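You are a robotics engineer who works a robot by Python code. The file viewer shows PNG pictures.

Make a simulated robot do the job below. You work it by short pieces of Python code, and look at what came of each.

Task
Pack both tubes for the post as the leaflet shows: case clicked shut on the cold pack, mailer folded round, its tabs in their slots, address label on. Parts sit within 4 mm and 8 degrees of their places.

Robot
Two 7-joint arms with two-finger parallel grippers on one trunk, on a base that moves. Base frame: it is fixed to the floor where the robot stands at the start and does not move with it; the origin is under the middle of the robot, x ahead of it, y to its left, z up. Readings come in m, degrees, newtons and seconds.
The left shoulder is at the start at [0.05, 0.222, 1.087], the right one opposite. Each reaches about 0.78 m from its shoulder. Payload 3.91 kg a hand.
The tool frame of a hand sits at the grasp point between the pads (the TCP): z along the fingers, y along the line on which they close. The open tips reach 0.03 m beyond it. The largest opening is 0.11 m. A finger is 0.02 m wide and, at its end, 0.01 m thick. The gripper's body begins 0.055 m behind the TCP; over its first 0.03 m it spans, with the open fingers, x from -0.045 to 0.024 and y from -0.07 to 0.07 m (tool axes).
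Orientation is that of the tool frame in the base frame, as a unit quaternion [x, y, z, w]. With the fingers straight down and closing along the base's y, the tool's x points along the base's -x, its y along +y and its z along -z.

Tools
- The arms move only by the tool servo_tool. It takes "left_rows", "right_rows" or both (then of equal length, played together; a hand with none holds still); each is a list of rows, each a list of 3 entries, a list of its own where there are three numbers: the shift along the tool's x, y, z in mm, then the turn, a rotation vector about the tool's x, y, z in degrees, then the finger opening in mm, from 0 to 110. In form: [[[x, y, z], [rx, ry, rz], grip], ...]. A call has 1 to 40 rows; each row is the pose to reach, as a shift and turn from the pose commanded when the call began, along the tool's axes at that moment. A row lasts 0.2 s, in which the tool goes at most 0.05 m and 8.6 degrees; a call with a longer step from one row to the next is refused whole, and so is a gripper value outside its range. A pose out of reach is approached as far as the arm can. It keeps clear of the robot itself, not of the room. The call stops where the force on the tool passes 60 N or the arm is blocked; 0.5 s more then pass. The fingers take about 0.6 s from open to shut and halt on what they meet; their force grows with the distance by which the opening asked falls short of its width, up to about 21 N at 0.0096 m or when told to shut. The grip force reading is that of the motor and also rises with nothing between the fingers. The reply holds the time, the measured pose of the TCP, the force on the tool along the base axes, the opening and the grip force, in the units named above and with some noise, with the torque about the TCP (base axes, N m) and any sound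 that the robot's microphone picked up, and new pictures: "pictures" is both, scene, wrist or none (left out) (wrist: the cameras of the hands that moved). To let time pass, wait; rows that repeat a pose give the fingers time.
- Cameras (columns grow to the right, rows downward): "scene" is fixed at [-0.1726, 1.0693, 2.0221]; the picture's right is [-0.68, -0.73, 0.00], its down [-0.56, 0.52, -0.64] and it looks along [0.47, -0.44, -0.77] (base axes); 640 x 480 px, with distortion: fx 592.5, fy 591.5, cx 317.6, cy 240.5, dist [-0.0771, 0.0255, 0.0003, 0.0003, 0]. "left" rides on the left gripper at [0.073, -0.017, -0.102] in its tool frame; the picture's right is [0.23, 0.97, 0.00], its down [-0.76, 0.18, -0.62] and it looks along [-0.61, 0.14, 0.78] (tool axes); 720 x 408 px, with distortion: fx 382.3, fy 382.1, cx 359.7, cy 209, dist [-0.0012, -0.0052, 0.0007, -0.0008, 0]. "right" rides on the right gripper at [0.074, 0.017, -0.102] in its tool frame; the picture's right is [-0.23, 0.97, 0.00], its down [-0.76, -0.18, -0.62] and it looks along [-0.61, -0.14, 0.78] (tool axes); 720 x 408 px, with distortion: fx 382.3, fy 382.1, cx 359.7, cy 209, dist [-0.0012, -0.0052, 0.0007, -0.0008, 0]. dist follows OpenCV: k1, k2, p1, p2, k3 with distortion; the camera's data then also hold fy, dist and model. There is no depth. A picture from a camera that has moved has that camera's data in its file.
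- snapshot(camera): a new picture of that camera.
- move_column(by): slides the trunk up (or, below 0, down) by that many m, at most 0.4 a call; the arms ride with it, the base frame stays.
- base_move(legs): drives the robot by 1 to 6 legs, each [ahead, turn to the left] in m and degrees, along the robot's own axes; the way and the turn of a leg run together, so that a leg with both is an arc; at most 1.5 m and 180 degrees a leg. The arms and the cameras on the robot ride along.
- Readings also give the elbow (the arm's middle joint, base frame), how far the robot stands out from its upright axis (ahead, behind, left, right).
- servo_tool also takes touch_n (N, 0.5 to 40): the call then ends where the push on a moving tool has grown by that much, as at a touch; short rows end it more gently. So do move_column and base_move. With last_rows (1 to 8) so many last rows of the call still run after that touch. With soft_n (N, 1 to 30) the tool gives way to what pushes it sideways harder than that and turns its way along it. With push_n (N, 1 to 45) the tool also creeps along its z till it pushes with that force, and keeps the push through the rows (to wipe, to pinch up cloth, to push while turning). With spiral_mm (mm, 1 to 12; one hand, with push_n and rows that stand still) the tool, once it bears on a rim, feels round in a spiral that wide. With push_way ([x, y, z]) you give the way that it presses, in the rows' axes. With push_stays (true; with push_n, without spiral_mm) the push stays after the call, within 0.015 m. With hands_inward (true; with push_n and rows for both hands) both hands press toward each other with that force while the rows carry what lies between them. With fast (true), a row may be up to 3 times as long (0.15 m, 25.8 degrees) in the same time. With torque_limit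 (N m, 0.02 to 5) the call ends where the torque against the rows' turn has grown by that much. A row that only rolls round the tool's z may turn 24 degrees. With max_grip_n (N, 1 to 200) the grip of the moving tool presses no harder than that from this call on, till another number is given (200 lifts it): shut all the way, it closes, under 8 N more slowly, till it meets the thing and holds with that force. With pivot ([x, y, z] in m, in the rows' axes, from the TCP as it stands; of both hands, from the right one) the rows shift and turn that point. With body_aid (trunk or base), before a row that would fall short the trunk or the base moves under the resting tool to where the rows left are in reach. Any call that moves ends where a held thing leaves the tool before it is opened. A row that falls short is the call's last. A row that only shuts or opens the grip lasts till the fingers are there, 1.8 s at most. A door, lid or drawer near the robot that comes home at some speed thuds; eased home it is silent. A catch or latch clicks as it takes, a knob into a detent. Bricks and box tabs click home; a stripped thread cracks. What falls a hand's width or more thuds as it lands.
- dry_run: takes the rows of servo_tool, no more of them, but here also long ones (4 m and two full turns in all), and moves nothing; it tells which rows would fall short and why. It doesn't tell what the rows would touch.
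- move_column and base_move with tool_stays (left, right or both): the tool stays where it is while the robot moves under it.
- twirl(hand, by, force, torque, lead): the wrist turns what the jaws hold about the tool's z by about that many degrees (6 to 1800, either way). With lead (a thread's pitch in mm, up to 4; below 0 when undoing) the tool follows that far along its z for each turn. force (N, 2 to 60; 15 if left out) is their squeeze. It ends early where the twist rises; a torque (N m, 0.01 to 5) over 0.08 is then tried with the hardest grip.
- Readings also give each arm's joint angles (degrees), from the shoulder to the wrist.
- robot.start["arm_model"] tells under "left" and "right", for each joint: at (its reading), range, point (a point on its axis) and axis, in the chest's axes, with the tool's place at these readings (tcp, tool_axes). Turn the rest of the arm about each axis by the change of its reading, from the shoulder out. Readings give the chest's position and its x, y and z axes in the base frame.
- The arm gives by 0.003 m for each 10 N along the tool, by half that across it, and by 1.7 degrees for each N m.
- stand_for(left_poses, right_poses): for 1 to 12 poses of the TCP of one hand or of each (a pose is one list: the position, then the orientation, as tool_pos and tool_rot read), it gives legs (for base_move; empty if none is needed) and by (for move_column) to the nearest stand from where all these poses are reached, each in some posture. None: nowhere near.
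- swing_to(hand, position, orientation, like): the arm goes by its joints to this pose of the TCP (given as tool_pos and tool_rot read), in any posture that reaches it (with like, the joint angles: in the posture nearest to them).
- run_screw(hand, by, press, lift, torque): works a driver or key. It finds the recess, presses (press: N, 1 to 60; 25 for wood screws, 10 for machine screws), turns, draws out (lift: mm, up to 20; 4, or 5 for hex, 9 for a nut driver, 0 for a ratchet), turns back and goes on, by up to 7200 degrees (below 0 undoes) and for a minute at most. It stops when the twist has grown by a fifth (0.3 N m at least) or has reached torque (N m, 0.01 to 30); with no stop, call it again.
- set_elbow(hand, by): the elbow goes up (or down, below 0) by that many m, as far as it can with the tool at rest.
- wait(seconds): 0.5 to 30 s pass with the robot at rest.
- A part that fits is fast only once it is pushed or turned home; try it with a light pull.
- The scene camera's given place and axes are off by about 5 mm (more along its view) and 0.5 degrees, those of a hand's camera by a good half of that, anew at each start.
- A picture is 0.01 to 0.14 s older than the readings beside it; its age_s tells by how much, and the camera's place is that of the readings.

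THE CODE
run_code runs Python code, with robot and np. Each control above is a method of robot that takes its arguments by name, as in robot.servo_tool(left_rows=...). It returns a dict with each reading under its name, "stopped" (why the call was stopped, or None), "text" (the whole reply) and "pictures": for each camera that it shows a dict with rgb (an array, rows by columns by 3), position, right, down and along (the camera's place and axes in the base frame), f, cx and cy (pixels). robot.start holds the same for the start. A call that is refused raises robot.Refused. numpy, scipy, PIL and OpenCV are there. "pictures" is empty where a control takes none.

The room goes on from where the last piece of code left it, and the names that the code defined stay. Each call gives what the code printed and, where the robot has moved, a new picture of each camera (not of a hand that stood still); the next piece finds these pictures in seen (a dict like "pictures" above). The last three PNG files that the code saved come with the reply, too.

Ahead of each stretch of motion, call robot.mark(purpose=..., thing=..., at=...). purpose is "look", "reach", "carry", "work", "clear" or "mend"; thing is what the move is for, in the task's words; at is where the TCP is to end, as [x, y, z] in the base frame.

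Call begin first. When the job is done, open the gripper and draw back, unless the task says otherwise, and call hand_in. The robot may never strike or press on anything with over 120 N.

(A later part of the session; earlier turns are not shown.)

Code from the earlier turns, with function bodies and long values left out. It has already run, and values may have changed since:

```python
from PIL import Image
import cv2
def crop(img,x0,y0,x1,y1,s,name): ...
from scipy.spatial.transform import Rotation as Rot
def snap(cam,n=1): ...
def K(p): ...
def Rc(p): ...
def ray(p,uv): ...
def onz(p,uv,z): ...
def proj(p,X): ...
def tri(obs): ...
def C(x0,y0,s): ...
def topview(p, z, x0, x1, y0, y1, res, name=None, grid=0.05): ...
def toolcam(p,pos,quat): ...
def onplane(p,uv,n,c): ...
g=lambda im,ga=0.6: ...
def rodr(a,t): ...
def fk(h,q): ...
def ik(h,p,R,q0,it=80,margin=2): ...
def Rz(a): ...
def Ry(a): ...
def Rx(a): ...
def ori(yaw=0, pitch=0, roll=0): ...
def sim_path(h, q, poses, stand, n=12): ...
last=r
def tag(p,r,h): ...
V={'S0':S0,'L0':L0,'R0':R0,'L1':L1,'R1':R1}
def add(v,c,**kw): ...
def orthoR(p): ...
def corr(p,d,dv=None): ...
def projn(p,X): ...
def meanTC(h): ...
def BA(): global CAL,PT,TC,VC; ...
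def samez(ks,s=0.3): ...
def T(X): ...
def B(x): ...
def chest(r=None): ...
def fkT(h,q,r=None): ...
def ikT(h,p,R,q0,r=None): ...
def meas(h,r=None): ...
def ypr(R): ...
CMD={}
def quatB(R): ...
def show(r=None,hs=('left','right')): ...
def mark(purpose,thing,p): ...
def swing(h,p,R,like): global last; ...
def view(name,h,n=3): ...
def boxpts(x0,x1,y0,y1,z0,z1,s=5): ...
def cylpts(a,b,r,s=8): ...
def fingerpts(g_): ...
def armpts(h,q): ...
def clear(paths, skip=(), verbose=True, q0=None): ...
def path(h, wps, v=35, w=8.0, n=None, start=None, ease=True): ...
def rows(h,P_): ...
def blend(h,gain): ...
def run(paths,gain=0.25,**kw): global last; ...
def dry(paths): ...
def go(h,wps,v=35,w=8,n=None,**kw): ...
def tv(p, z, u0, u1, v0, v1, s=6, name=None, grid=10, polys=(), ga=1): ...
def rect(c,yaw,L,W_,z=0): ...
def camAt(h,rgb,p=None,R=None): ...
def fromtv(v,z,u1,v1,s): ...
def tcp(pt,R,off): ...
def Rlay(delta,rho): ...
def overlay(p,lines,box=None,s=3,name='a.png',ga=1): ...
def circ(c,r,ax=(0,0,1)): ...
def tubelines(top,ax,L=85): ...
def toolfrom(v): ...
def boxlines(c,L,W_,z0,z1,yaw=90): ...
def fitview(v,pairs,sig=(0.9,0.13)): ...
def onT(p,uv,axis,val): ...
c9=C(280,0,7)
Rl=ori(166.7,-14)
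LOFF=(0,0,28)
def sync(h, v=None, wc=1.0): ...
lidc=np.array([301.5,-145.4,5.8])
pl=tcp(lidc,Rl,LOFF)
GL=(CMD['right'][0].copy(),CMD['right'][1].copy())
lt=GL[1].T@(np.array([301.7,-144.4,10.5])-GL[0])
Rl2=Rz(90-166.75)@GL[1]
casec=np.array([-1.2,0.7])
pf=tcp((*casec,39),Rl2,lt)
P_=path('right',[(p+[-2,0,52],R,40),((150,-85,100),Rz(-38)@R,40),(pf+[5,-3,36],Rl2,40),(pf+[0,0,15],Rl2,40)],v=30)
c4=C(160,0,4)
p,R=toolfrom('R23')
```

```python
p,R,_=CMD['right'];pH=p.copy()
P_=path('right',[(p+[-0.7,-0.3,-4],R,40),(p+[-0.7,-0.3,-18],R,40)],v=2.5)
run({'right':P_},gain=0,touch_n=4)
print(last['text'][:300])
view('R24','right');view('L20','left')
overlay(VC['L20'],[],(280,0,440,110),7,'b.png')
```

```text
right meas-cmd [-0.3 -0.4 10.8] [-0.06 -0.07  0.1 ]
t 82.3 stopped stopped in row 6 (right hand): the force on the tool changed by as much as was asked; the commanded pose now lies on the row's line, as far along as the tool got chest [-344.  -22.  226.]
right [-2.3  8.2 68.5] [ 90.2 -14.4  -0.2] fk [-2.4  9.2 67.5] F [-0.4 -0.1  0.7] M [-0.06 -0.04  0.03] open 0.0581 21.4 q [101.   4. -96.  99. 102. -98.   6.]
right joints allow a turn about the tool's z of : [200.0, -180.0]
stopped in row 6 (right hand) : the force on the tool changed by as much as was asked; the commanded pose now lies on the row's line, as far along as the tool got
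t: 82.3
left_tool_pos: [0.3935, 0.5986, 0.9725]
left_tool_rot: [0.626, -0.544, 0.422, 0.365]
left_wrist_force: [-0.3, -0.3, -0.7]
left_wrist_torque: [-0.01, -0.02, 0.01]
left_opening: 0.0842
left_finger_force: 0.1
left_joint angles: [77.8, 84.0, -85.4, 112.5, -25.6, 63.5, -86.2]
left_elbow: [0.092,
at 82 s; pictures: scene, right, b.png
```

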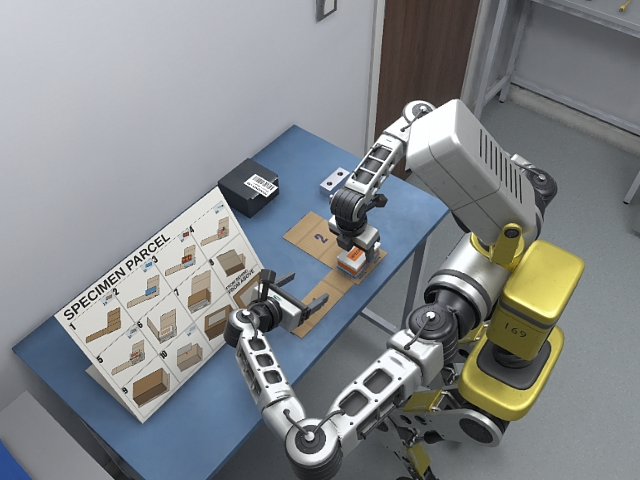

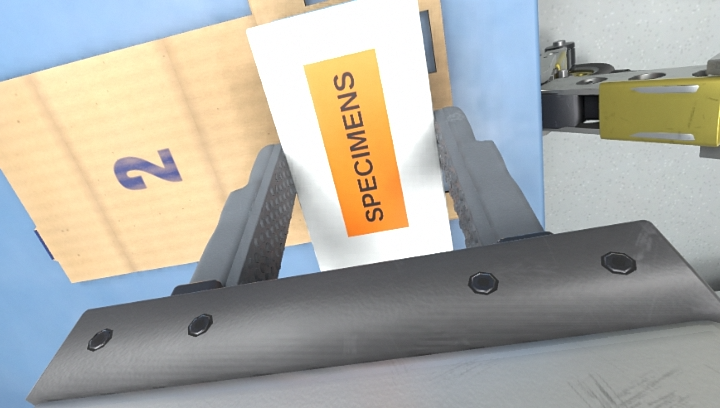

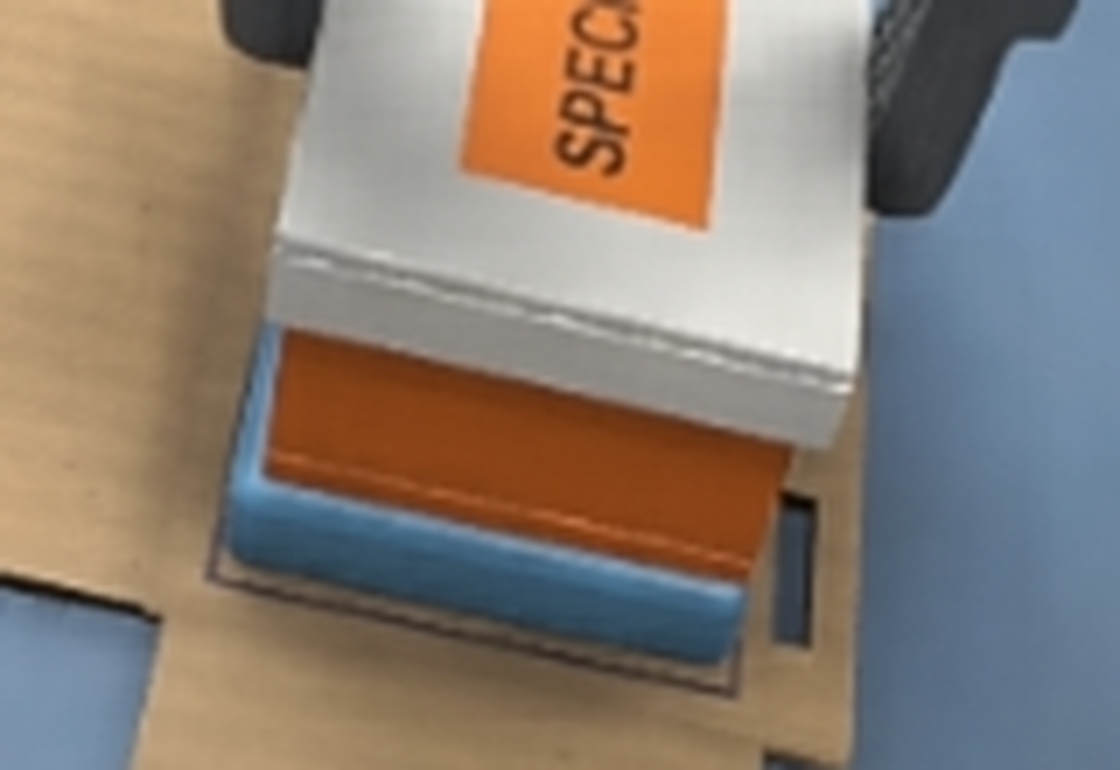

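```python
def planeview(p,o,ex,ey,x0,x1,y0,y1,s=12,grid=5,name=None,ga=1):
    xs=x0+(np.arange(int((x1-x0)*s))+.5)/s;ys=y1-(np.arange(int((y1-y0)*s))+.5)/s
    Y,X=np.meshgrid(ys,xs,indexing='ij');P3=np.array(o,float)+np.outer(X.ravel(),ex)+np.outer(Y.ravel(),ey);uv=projn(p,B(P3))
    im=cv2.remap(g(p['rgb'],ga),uv[:,0].reshape(X.shape).astype(np.float32),uv[:,1].reshape(X.shape).astype(np.float32),cv2.INTER_CUBIC)
    ov=im.copy()
    for a in np.arange(np.ceil(x0/grid)*grid,x1,grid):c=int(round((a-x0)*s-.5));cv2.line(ov,(c,0),(c,im.shape[0]),(255,255,0),1)
    for a in np.arange(np.ceil(y0/grid)*grid,y1,grid):c=int(round((y1-a)*s-.5));cv2.line(ov,(0,c),(im.shape[1],c),(255,255,0),1)
    im=cv2.addWeighted(im,.78,ov,.22,0)
    for a in np.arange(np.ceil(x0/grid)*grid,x1,grid):cv2.putText(im,'%d'%a,(int((a-x0)*s)-8,12),0,.4,(255,0,0),1)
    for a in np.arange(np.ceil(y0/grid)*grid,y1,grid):cv2.putText(im,'%d'%a,(2,int((y1-a)*s)+4),0,.4,(255,0,0),1)
    if name:Image.fromarray(im).save(name)
    return im
def withrgb(p,rgb):q=dict(p);q['rgb']=rgb;return q
l20=snap('left',8)['rgb']
a1=planeview(withrgb(VC['L9'],l20),(0,50,0),(-1,0,0),(0,0,1),-40,40,10,55,14)
a2=planeview(withrgb(VC['L9'],VC['L19']['rgb']),(0,50,0),(-1,0,0),(0,0,1),-40,40,25,62,14)
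Image.fromarray(np.vstack([a1,a2])).save('a.png')
```

```text
at 82 s; pictures: a.png
```

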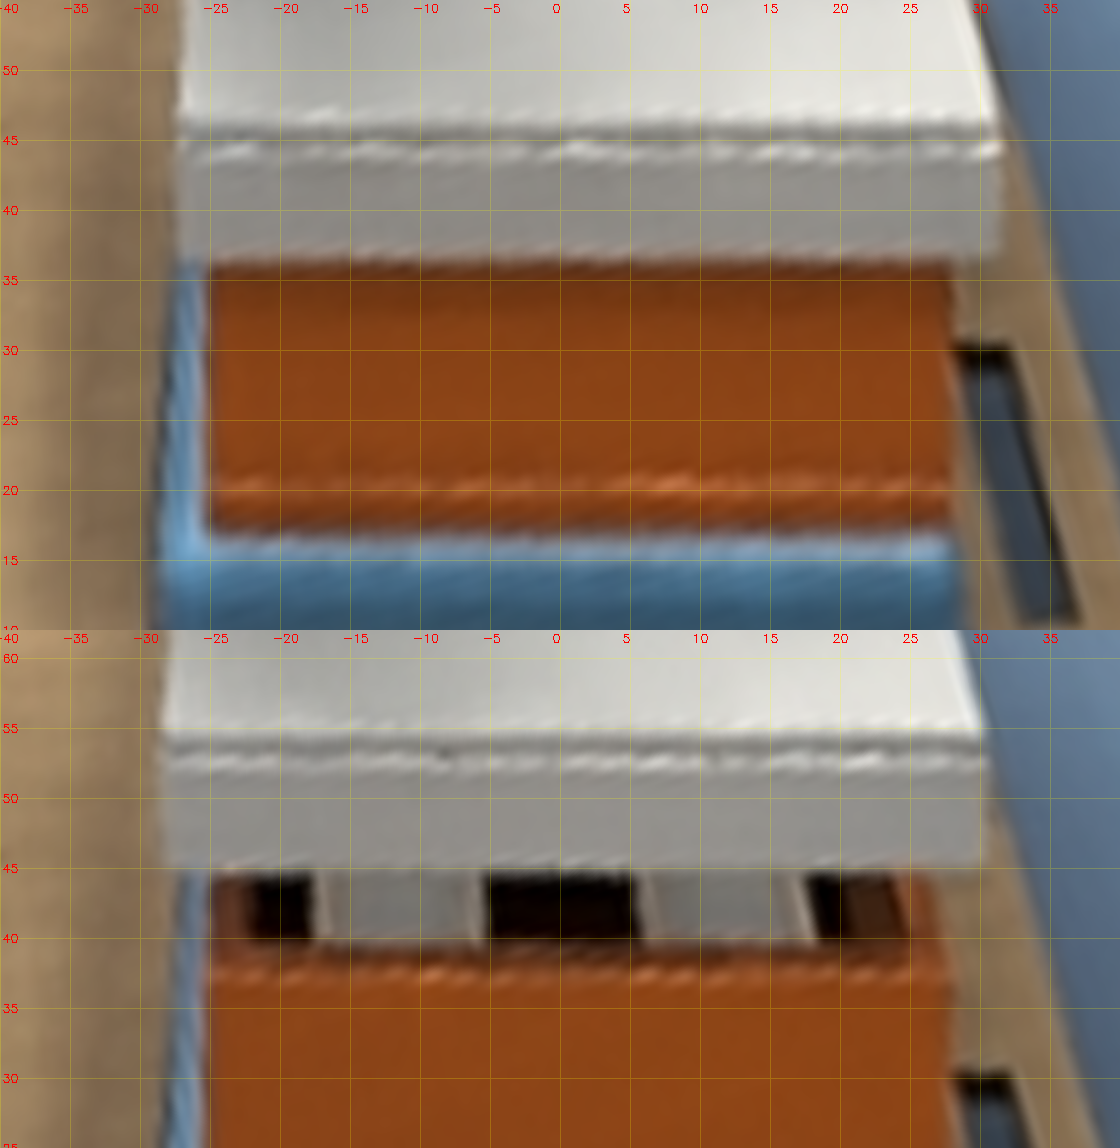

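```python
CMD['right'][1]=R
p,R,_=CMD['right']
d=np.array([0.55,0.55,0])
P_=[(p+[0,0,1.0],R,40),(p+d+[0,0,1.0],R,40)]+[(p+d+[0,0,-z],R,40) for z in(0,1,2,3.5,5,6.5,8,9.5,11)]
run({'right':P_},gain=0,touch_n=5)
view('R25','right');l21=snap('left',6)['rgb']
planeview(withrgb(VC['L9'],l21),(0,50,0),(-1,0,0),(0,0,1),-40,40,10,55,14,name='a.png')
```

```text
right meas-cmd [-0.2 -0.5 10.9] [-0.04  0.09  0.08]
t 84.3 stopped stopped in row 8 (right hand): the force on the tool changed by as much as was asked; the commanded pose now lies on the row's line, as far along as the tool got chest [-344.  -22.  226.]
right [-2.   8.3 68.4] [ 90.2 -14.4   0. ] fk [-2.3  8.9 67.1] F [ 0.2 -0.   1.6] M [-0.05 -0.03  0.06] open 0.0581 21.0 q [101.   4. -96.  99. 101. -98.   6.]
right joints allow a turn about the tool's z of : [170.0, -180.0]
stopped in row 8 (right hand) : the force on the tool changed by as much as was asked; the commanded pose now lies on the row's line, as far along as the tool got
at 84 s; pictures: scene, a.png
```

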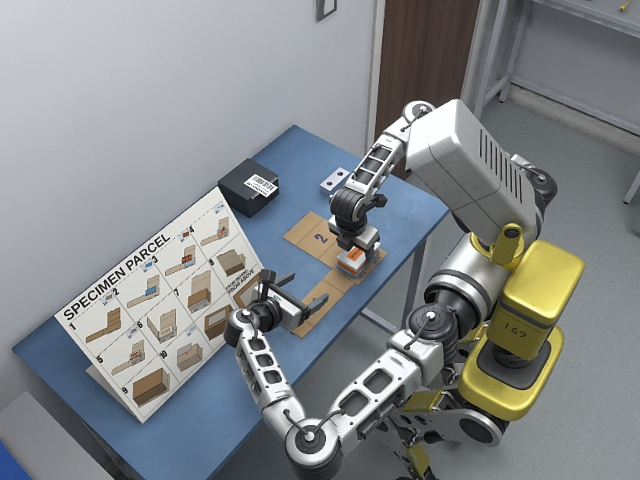

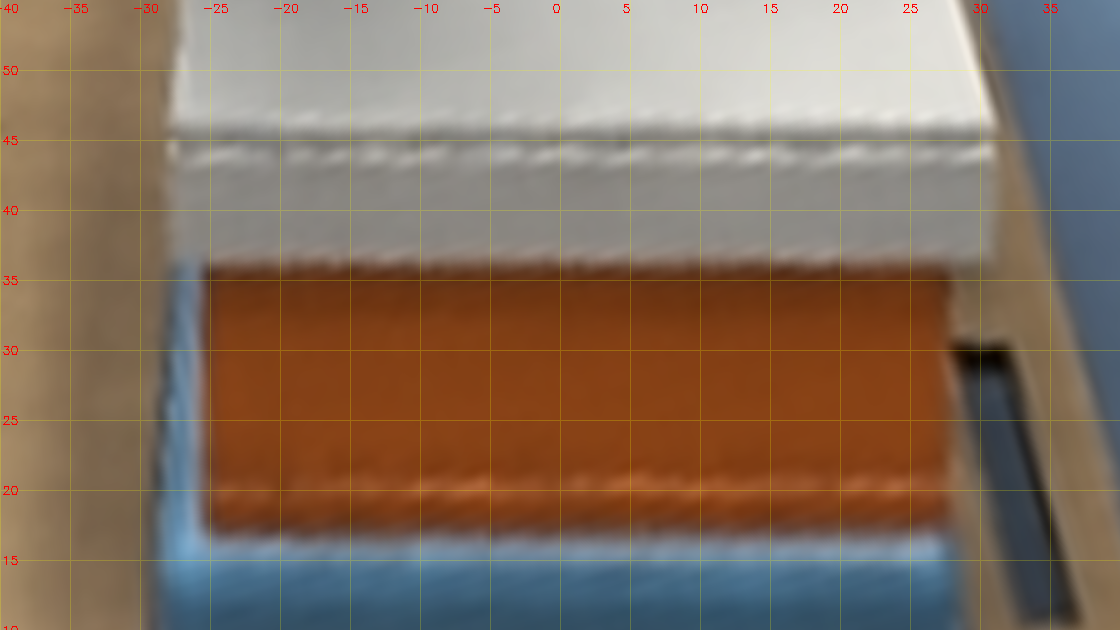

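```python
def sticker(rgb):
    a=rgb.astype(float);m=np.clip((a[...,0]-a[...,2]-40)/60,0,1);roi=np.zeros(m.shape,np.uint8)
    cv2.fillConvexPoly(roi,np.array([[296,58],[381,40],[416,233],[343,245]]),1);mm=((m>0.5)&(roi>0)).astype(np.uint8)
    cnt=max(cv2.findContours(mm,cv2.RETR_EXTERNAL,cv2.CHAIN_APPROX_NONE)[0],key=len);M=cv2.moments(cnt);return round(M['m10']/M['m00'],2),round(M['m01']/M['m00'],2),M['m00']
for v in('R22','R23','R24','R25'):print(v,sticker(V[v]['rgb']))
CMD['right'][1]=R
p,R,_=CMD['right']
run({'right':[(p+[0,0,-.7],R,40)]+[(p+[0,0,-1.3],R,40)]*3},gain=0)
view('R26','right');print(sticker(V['R26']['rgb']));l22=snap('left',6)['rgb']
planeview(withrgb(VC['L9'],l22),(0,50,0),(-1,0,0),(0,0,1),-40,40,10,55,14,name='a.png')
```

```text
R22 (357.72, 140.59, 12032.0)
R23 (358.0, 141.67, 11942.0)
R24 (357.99, 141.68, 11940.0)
R25 (357.98, 141.59, 11976.5)
right meas-cmd [-0.6  1.8  0.6] [-0.07 -0.23  0.12]
t 85.1 stopped None chest [-344.  -23.  226.]
right [-2.7 10.1 67.7] [ 90.1 -14.4  -0.3] fk [-3.1  9.3 66.5] F [-0.2 -0.5  3.9] M [-0.07 -0.11 -0.01] open 0.0581 20.9 q [101.   4. -96.  99. 101. -98.   6.]
left_mean force : [-0.06, -0.63, -0.29]
right_mean force : [0.04, 0.04, 4.56]
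right joints allow a turn about the tool's z of : [170.0, -180.0]
(358.0, 141.64, 11940.0)
at 85 s; pictures: scene, a.png
```

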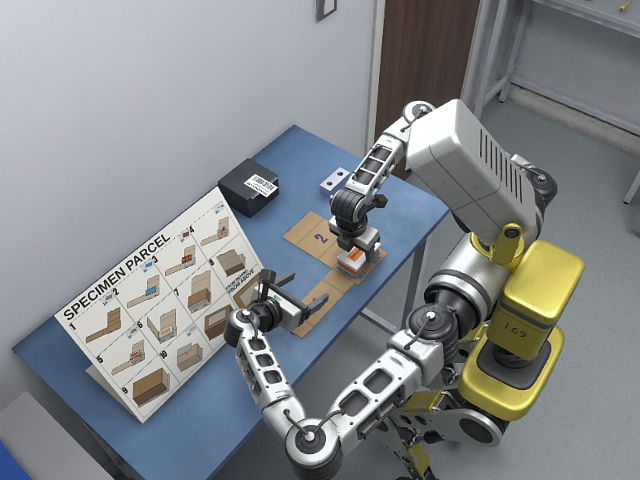

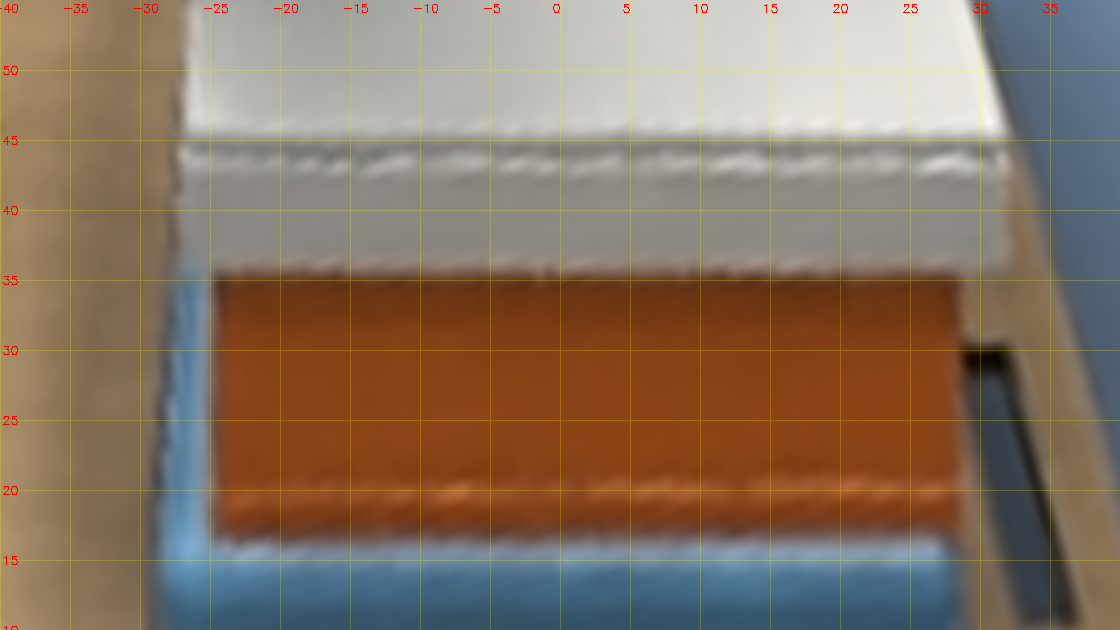

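```python
p,R,_=CMD['right'];lb=lt+R.T@[0,0,-10.2];c0=p+R@lb+[0,0,1.35]
def lidpose(du,dz,tilt,dv=0):
    RR=Ry(-tilt)@R;return (c0+[du,dv,dz]-RR@lb,RR,40)
mark('work','lid of the case',lidpose(1.5,-8,0)[0])
run({'right':[lidpose(-.5,0.9,0.6)]},gain=0)
P_=[lidpose(-.5,0.4,1.6),lidpose(-.5,-0.2,2.5),lidpose(0.3,-0.2,2.5),lidpose(1.0,-0.2,2.5),lidpose(1.3,-0.2,2.5),lidpose(1.2,-0.9,1.2),lidpose(1.05,-1.6,0)]+[lidpose(1.0,-z,0) for z in(3,4.5,6,7.5,9,10)]
run({'right':P_},gain=0,touch_n=5)
view('R27','right');l22=snap('left',6)['rgb']
planeview(withrgb(VC['L9'],l22),(0,50,0),(-1,0,0),(0,0,1),-40,40,10,55,14,name='a.png')
```

```text
right meas-cmd [ 0.  -0.9 -0.8] [ 0.14 -0.22  0.11]
t 85.6 stopped None chest [-344.  -22.  226.]
right [-2.9  7.4 68.5] [ 90.  -14.2  -0.9] fk [-4.5  8.4 66.7] F [-0.3  0.7 -0.3] M [-0.06 -0.06  0.04] open 0.0581 20.8 q [101.   4. -96. 100. 101. -98.   7.]
right joints allow a turn about the tool's z of : [200.0, -180.0]
right meas-cmd [0.6 2.3 3.2] [ 0.1  -0.27 -0.12]
t 88.8 stopped stopped in row 13 (right hand): the force on the tool changed by as much as was asked; the commanded pose now lies on the row's line, as far along as the tool got chest [-344.  -23.  226.]
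right [-0.4 10.6 61.6] [ 89.9 -14.3  -0.4] fk [-1.5  9.9 60.3] F [-0.5  0.6  0.4] M [-0.06  0.04  0.02] open 0.0581 20.5 q [100.   4. -96.  99. 100. -97.   6.]
right joints allow a turn about the tool's z of : [170.0, -180.0]
stopped in row 13 (right hand) : the force on the tool changed by as much as was asked; the commanded pose now lies on the row's line, as far along as the tool got
at 89 s; pictures: scene, right, a.png
```

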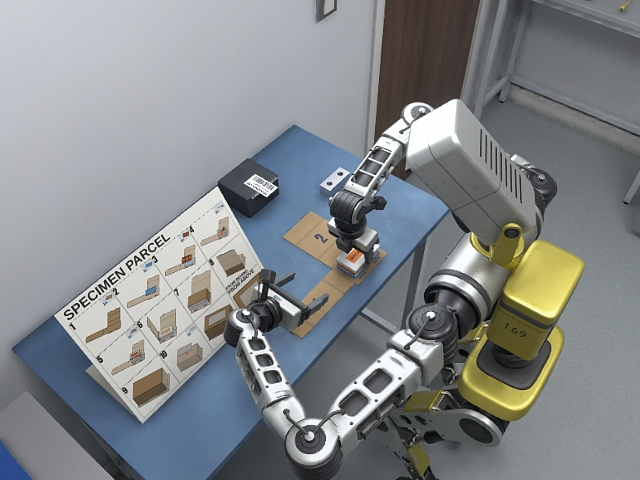

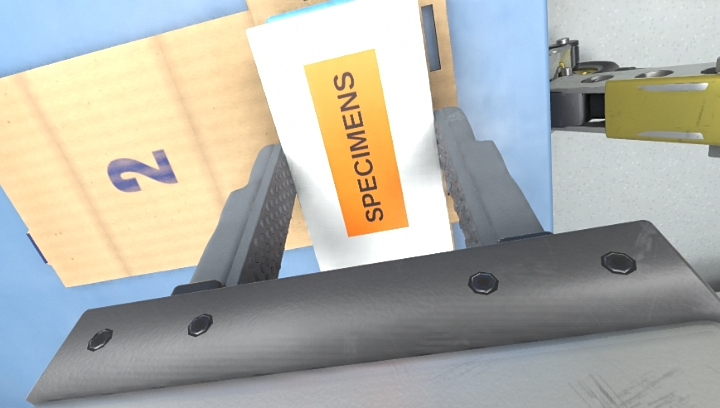

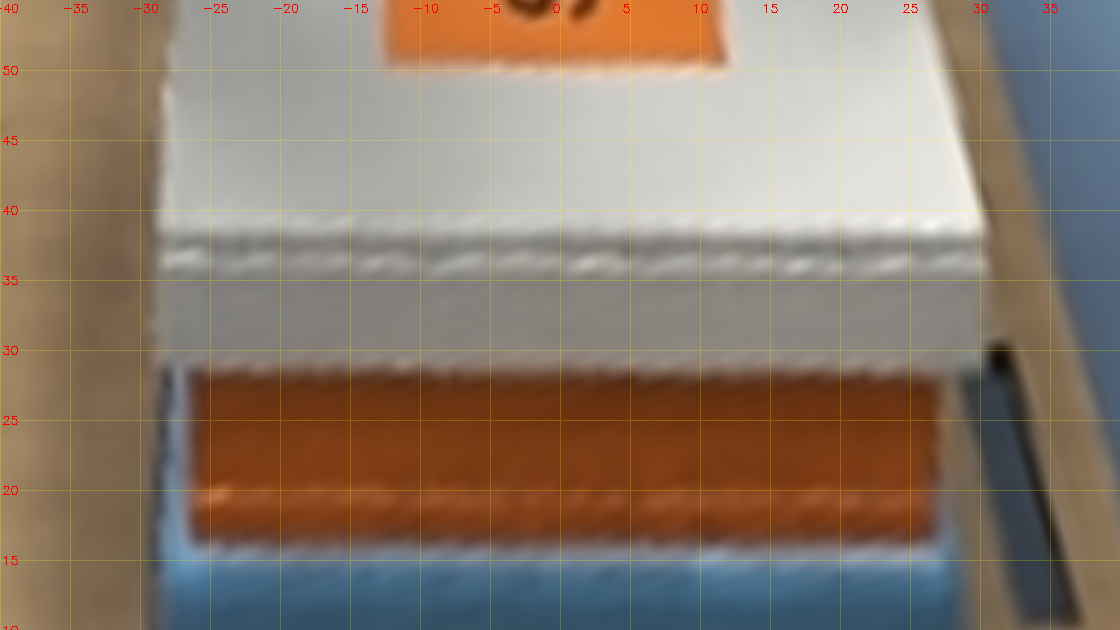

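```python
CMD['right'][1]=R;sync('right','R27',0.01);CMD['right'][1]=R
p,R,_=CMD['right'];pS=p+[0,-1.3,0]
P_=[(pS+[0,0,z],R,40) for z in(0.2,-1.5,-3,-4.5,-6,-6)]
run({'right':P_},gain=0)
print(last['text'][-500:])
view('R28','right');l22=snap('left',6)['rgb'];print(sticker(V['R28']['rgb']))
planeview(withrgb(VC['L9'],l22),(0,50,0),(-1,0,0),(0,0,1),-40,40,10,55,14,name='a.png')
```

```text
sync right [-1.1 10.3 61.6] [ 89.85 -14.32  -0.34]
right meas-cmd [-0.4 -0.1  5.3] [ 0.02 -0.35 -0.11]
t 90.0 stopped None chest [-345.  -23.  226.]
right [-1.4  8.9 60.9] [ 89.9 -14.4  -0.4] fk [-2.   9.  59.4] F [-0.2 -0.2 12.1] M [-0.13  0.11  0.03] open 0.0581 20.9 q [100.   4. -96.  99. 100. -97.   6.]
right joints allow a turn about the tool's z of : [170.0, -180.0]
que: [-0.14, 0.09, 0.03]
right_opening: 0.0581
right_finger_force: 20.9
right_joint angles: [99.9, 3.9, -96.3, 98.9, 100.2, -97.4, 6.4]
right_elbow: [0.4689, 0.1593, 1.138]
right joints allow a turn about the tool's z of: [170.0, -180.0]
trunk travel left (down, up): [-0.329, 0.153]
robot x, y, heading: [0.0879, 0.3169, 10.7]
stands out: [0.413, 0.293, 0.576, 0.293]
chest position: [0.0872, 0.3142, 1.0859]
chest axes: [[0.9828, 0.1849, 0.0007], [-0.1849, 0.9828, 0.0001], [-0.0006, -0.0002, 1.0]]
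(357.98, 141.61, 11958.5)
at 90 s; pictures: scene, a.png
```

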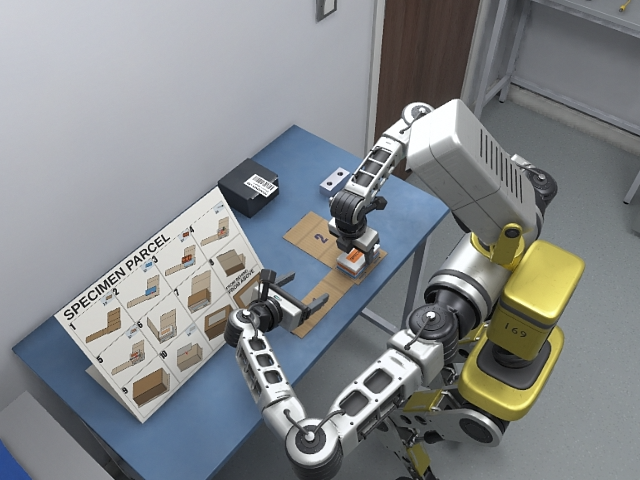

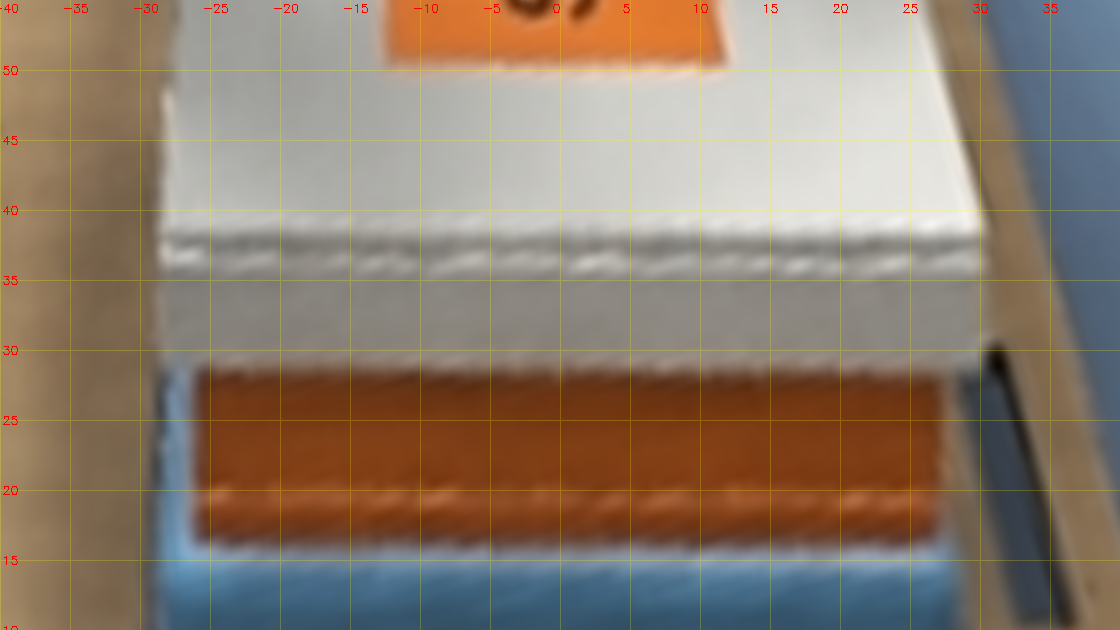

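```python
P_=[(pS+[0,0,z],R,40) for z in(-8,-10,-12,-13,-13)]
run({'right':P_},gain=0)
print(last['text'])
view('R28','right');l22=snap('left',6)['rgb'];print(sticker(V['R28']['rgb']))
planeview(withrgb(VC['L9'],l22),(0,50,0),(-1,0,0),(0,0,1),-40,40,10,55,14,name='a.png')
```

```text
right meas-cmd [-0.1  0.8 10. ] [ 0.16 -0.54 -0.25]
t 91.1 stopped None chest [-345.  -22.  228.]
right [-1.2  9.9 58.6] [ 89.7 -14.2  -0.6] fk [-1.7  9.8 58.8] F [ 0.2  0.8 26.6] M [-0.13  0.01  0.05] open 0.0585 20.2 q [100.   4. -96.  99. 100. -97.   7.]
right joints allow a turn about the tool's z of : [170.0, -180.0]
heard : snap
t: 91.1
left_tool_pos: [0.3924, 0.5982, 0.973]
left_tool_rot: [0.626, -0.545, 0.422, 0.365]
left_wrist_force: [-0.1, 0.4, 0.7]
left_wrist_torque: [-0.02, 0.0, 0.01]
left_opening: 0.0842
left_finger_force: 0.1
left_joint angles: [77.8, 84.0, -85.4, 112.4, -25.6, 63.4, -86.3]
left_elbow: [0.092, 0.8392, 1.0788]
right_tool_pos: [0.4223, 0.3956, 0.9181]
right_tool_rot: [0.749, -0.651, 0.097, 0.077]
right_wrist_force: [0.1, 0.8, 26.6]
right_wrist_torque: [-0.13, -0.01, 0.05]
right_opening: 0.0585
right_finger_force: 20.2
right_joint angles: [99.6, 3.9, -96.4, 99.0, 99.7, -97.2, 6.6]
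right_elbow: [0.4658, 0.1605, 1.1377]
right joints allow a turn about the tool's z of: [170.0, -180.0]
trunk travel left (down, up): [-0.329, 0.153]
robot x, y, heading: [0.0879, 0.317, 10.7]
stands out: [0.412, 0.293, 0.576, 0.293]
chest position: [0.0871, 0.3147, 1.0875]
chest axes: [[0.9827, 0.185, 0.0016], [-0.185, 0.9827, 0.0001], [-0.0015, -0.0004, 1.0]]
heard: snap
(357.72, 141.82, 12008.5)
at 91 s; pictures: scene, a.png
```

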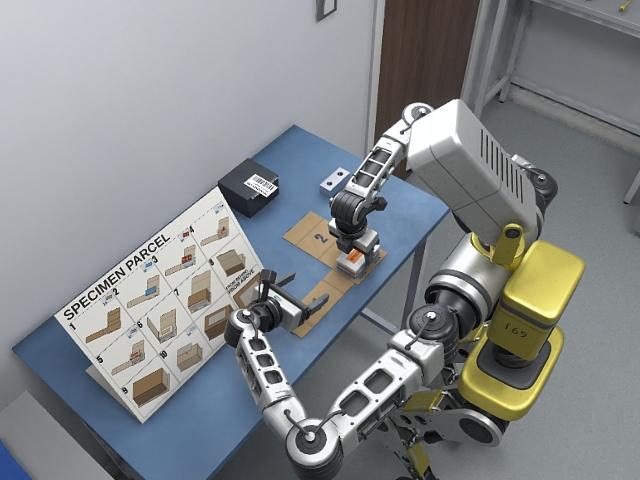

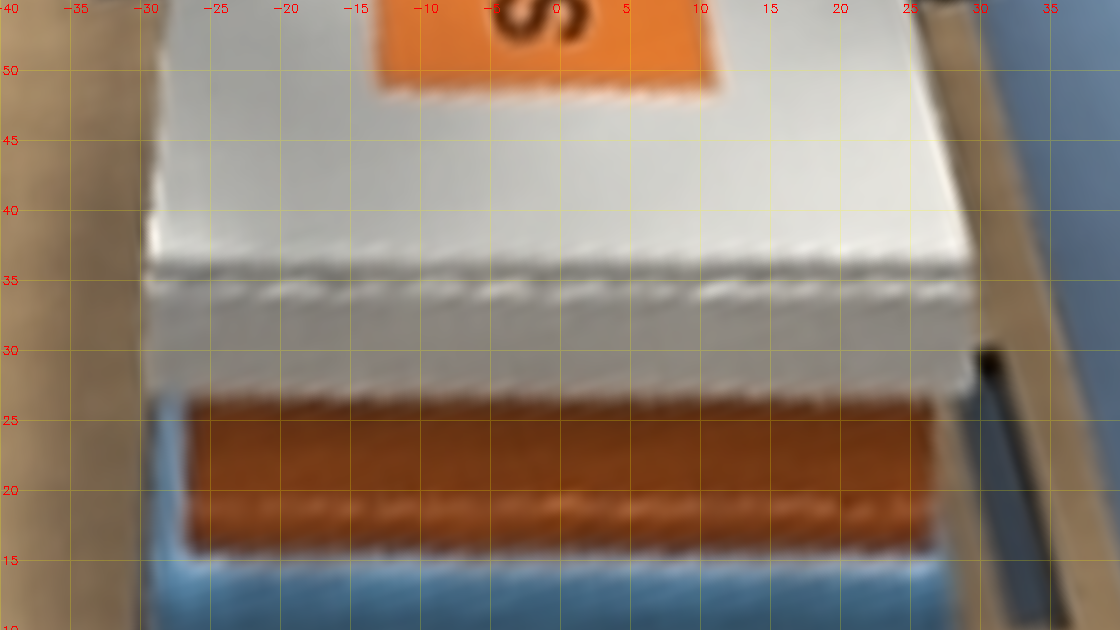

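```python
P_=[(pS+[0,0,z],R,40) for z in(-9,-4,-1,2,3.5)]
run({'right':P_},gain=0)
view('R29','right');l22=snap('left',6)['rgb'];print(sticker(V['R29']['rgb']))
planeview(withrgb(VC['L9'],l22),(0,50,0),(-1,0,0),(0,0,1),-45,45,-8,50,13,name='a.png')
overlay(VC['R29'],[],(160,0,520,270),4,'b.png')
```

```text
right meas-cmd [-1.  -2.1 -0.8] [-0.14 -0.18 -0.21]
t 92.4 stopped None chest [-344.  -22.  227.]
right [-2.   7.  64.3] [ 89.8 -14.5  -0.3] fk [-1.7  8.  63.8] F [-0.6 -0.1 -0.7] M [-0.01  0.03  0.01] open 0.0584 20.9 q [100.   4. -96.  99. 100. -98.   6.]
right joints allow a turn about the tool's z of : [170.0, -180.0]
(357.85, 141.95, 11979.0)
at 92 s; pictures: scene, right, a.png, b.png
```

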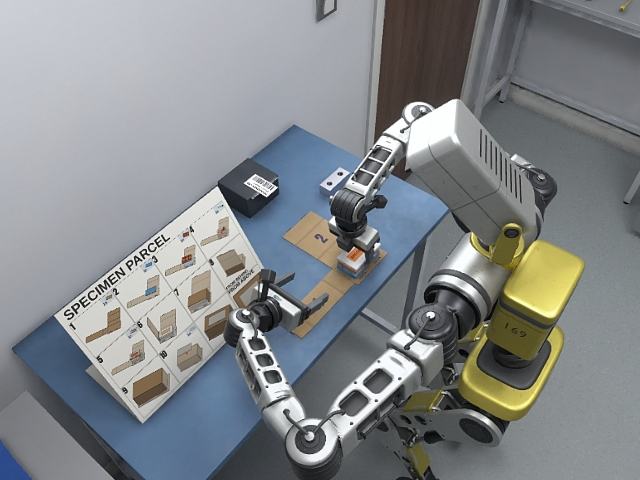

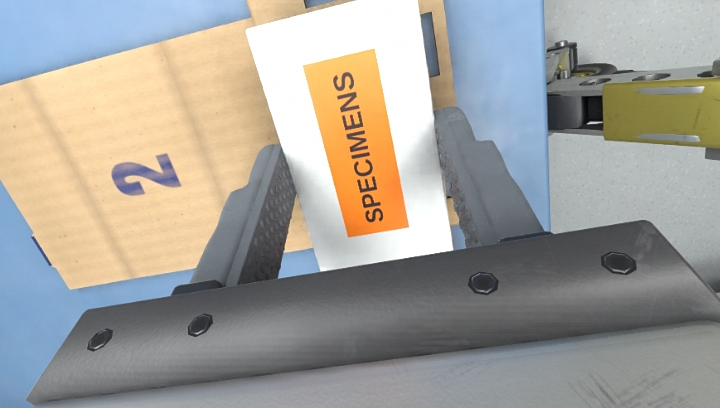

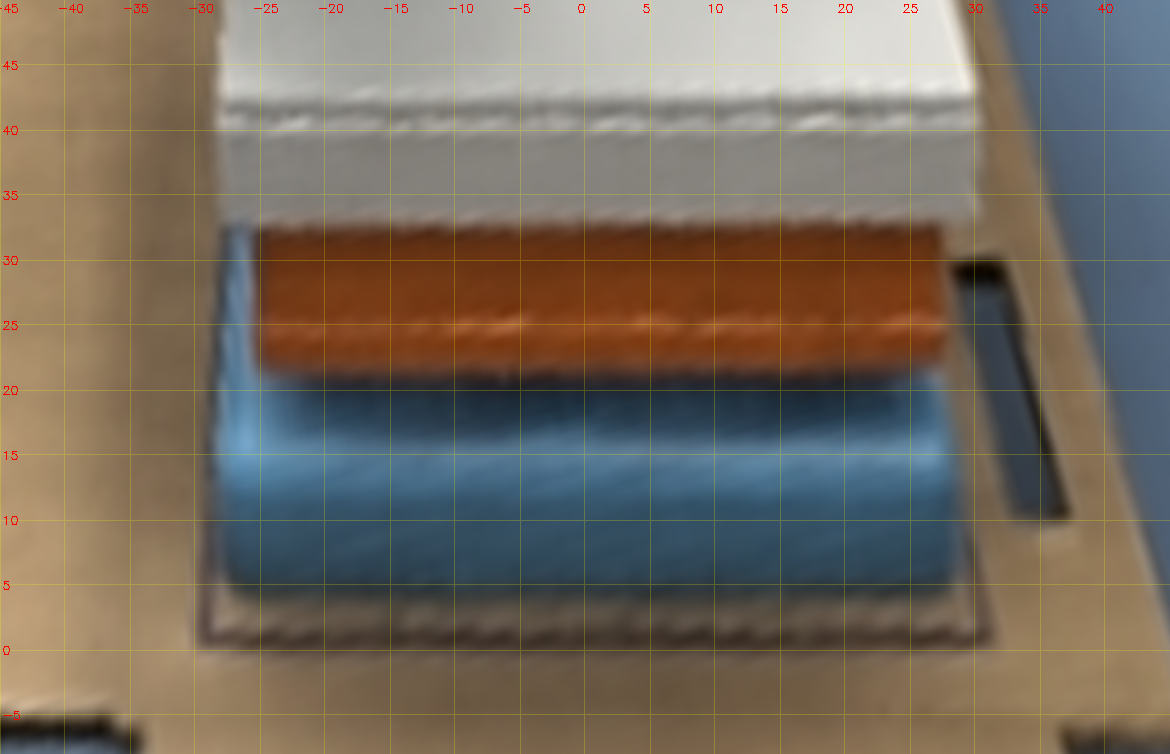

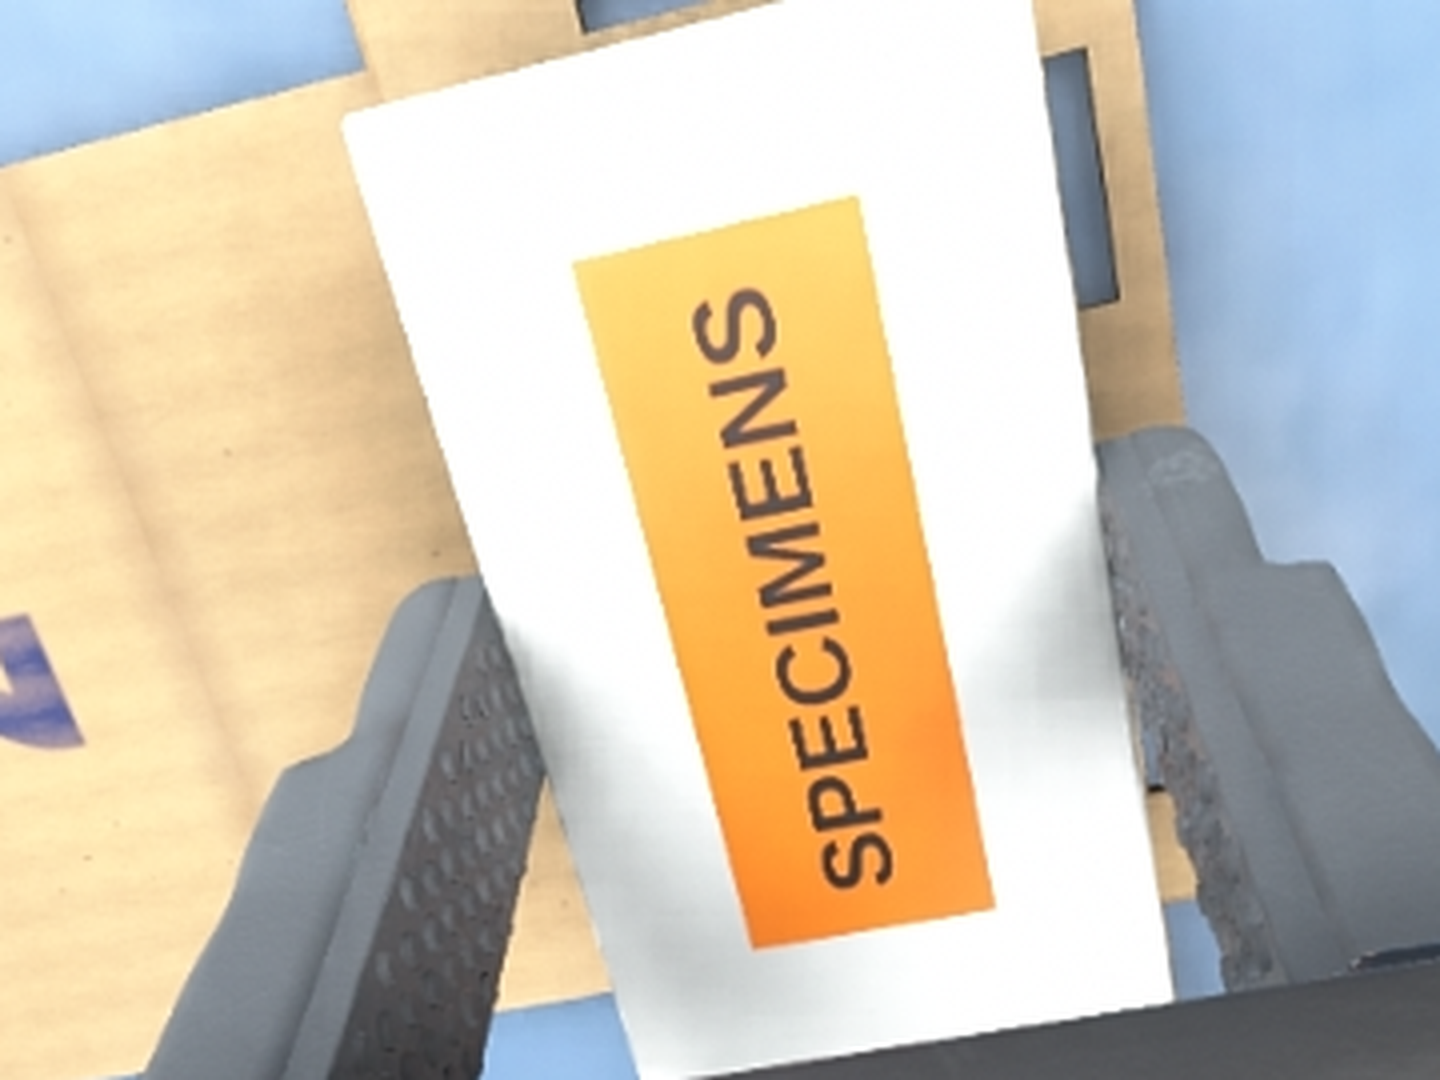

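```python
fitview('R29',[(T(PT['s2NL']),c4(1121,301)),(T(PT['s2NR']),c4(1086,47)),(T(PT['f2R0']),c4(367,70))])
pt,RR=toolfrom('R29');lc=pt+RR@lt;print(pt,lc)
cen=np.mean([onT(VC['R29'],c4(*uv),2,lc[2]) for uv in((753,950),(996,906),(573,263),(858,196))],0);print(cen)
p,R,_=CMD['right'];d=np.array([0.1,-0.2-cen[1],0]);print(d)
P_=[(p+d+[0,0,z],R,40) for z in(-1.5,-3.5,-5,-5.3,-5.3)]
run({'right':P_},gain=0)
view('R30','right');l22=snap('left',6)['rgb']
planeview(withrgb(VC['L9'],l22),(0,50,0),(-1,0,0),(0,0,1),-45,45,-8,50,13,name='a.png')
```

```text
R29 fit [-0.9   0.26 -0.25  0.02  0.06 -0.01] res [ 0.  -0.1  0.   0.2  0.1 -0.1]
[-0.847  7.663 64.088] [-0.522 -0.091 42.031]
[-0.556  0.193 42.031]
[ 0.1   -0.393  0.   ]
right meas-cmd [-1.3 -0.5  0.4] [-0.13 -0.17 -0.13]
t 93.5 stopped None chest [-344.  -22.  227.]
right [-2.3  8.1 60.2] [ 89.9 -14.5  -0.3] fk [-2.2  8.6 60. ] F [ 0.2 -0.4  1.4] M [ 0.02 -0.02 -0.02] open 0.0584 21.7 q [100.   4. -96.  99. 100. -98.   7.]
right joints allow a turn about the tool's z of : [170.0, -180.0]
at 94 s; pictures: scene, right, a.png
```

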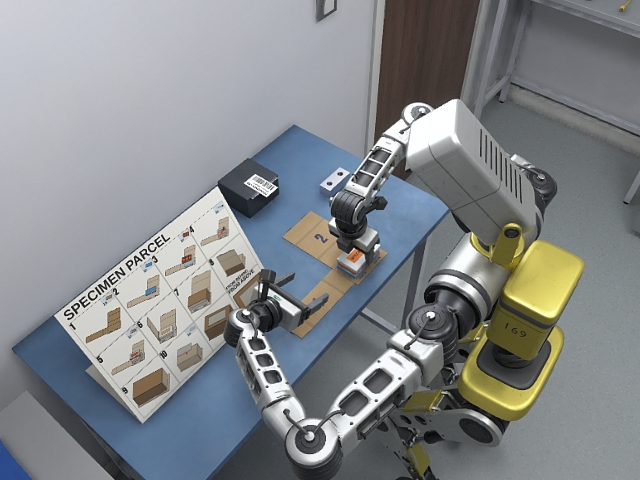

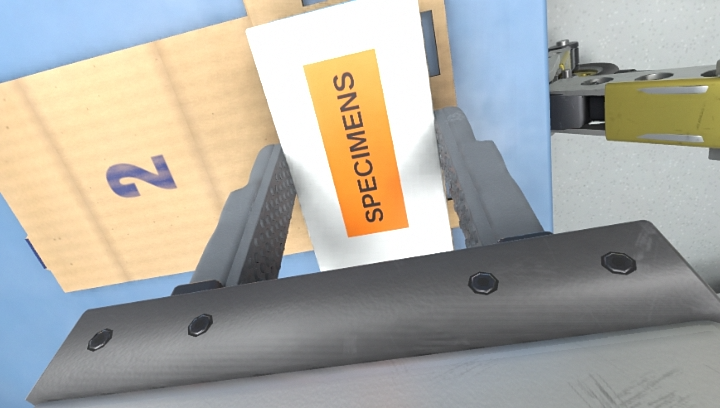

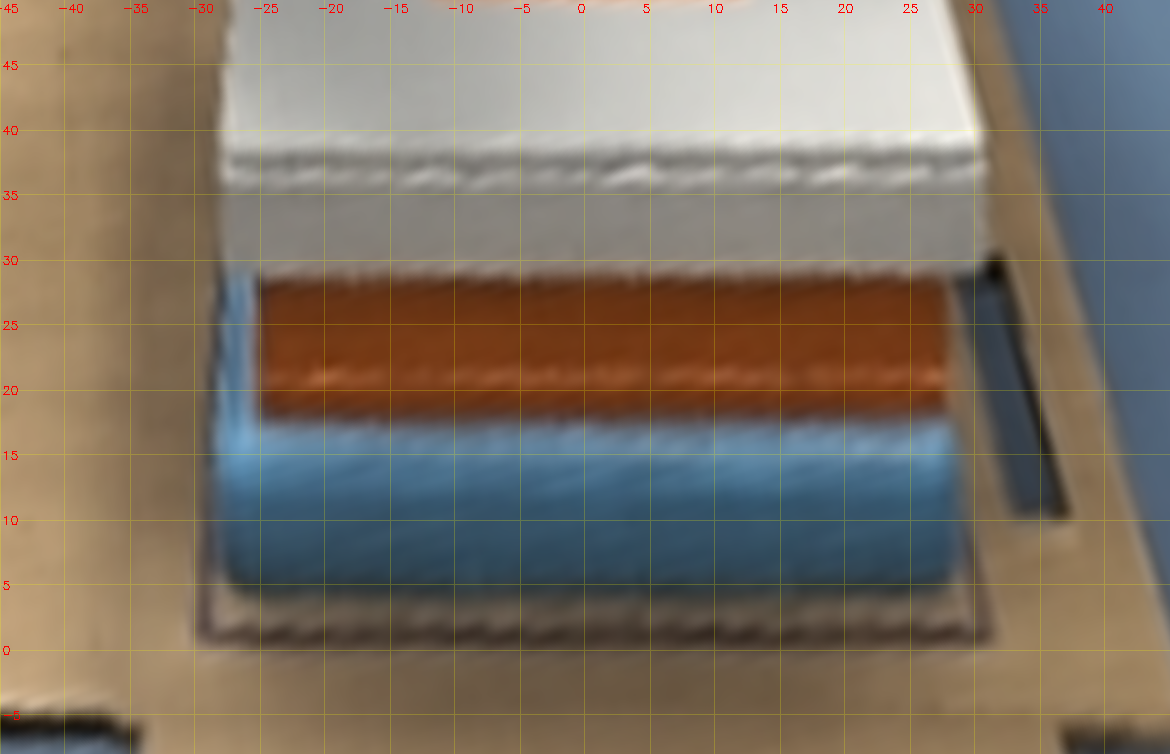

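```python
a1=tv(VC['L1'],3.3,-45,45,40,275,5.5);a2=tv(withrgb(VC['L9'],l22),3.3,-45,45,40,275,5.5)
Image.fromarray(np.vstack([a1,a2])).save('a.png')
im=tv(VC['R30'],3.3,20,210,-70,70,6);Image.fromarray(np.rot90(im,-1)).save('b.png')
U0=-0.6
def Rpsi(psi):return ori(90,psi-90)      # psi: direction from the tips to the wrist, from +v toward +z
def chain(H,Ls,angs):
    P_=[np.array(H,float)]
    for L,a in zip(Ls,angs):P_.append(P_[-1]+L*np.array([np.cos(np.radians(a)),np.sin(np.radians(a))]))
    return P_
H1=(58.3,1.8);LA,LB,LC=41.5,117,39.5
Rh=ori(90,42);ph=tcp((U0,-54,3.3),Rh,(10,0,30))
PS0=32;Rg1=Rpsi(PS0);pg1=tcp((U0,190,0.3),Rg1,(-10,0,30))
def grip1(A,Bb,g_=40,ref=None):
    A0,B0,p0,R0=ref or (0,0,pg1,Rg1)
    h0=chain(H1,[LA],[A0])[1];h=chain(H1,[LA],[A])[1];RR=Rx(Bb-B0)
    return (np.r_[0,h]+RR@(p0-np.r_[0,h0]),RR@R0,g_)
p,R,_=CMD['right'];s0=(p,R,74)
PR=[(p,R,66),s0]+path('right',[(ph+[0,0,6],Rh,74)],start=s0)
PL=path('left',[(pg1+[0,0,7],Rg1,84)],n=len(PR))
q=clear({'left':PL,'right':PR});dry({'left':PL,'right':PR})
F1=[grip1(A,Bb,67) for A,Bb in zip(np.interp(np.linspace(0,110,16),[0,20,110],[0,11,90]),np.linspace(0,110,16))]
clear({'left':F1,'right':[(ph,Rh,74)]*len(F1)},q0=q);dry({'left':PL+F1,'right':PR+[(ph,Rh,74)]*len(F1)})
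```

```text
{'l -ikerr': (-0.1, 8), 'l fing/table': (9.8, 10), 'l fing/leaflet': (45.2, 10), 'l body/table': (25.2, 10), 'l body/leaflet': (46.6, 10), 'r -ikerr': (-0.1, 7), 'r fing/table': (11.8, 10), 'r body/table': (42.2, 10)} {'left': [73.0, 81.0, -91.0, 112.0, -38.0, 57.0, -87.0], 'right': [76.0, 55.0, -85.0, 128.0, 93.0, -49.0, -20.0]}
every row is in reach
{'l -ikerr': (-0.1, 0), 'l fing/table': (2.8, 0), 'l body/table': (18.2, 0), 'l body/leaflet': (43.6, 0), 'r -ikerr': (-0.1, 0), 'r fing/table': (5.8, 0), 'r body/table': (36.2, 0), 'hands': (1.2, 14)} {'left': [125.0, -18.0, -118.0, 83.0, -56.0, 113.0, -11.0], 'right': [75.0, 55.0, -86.0, 128.0, 92.0, -49.0, -20.0]}
left hand would fall short: row 27 (row 27: the arm would meet the other arm; short by 0.017 m and 6.0 degrees; no clear posture reaches the last pose from here; it does with the base 0.1 m ahead and 0.0 to the left; with body_aid the robot looks for a place from which the rows are in reach)
at 94 s; pictures: scene, a.png, b.png
```

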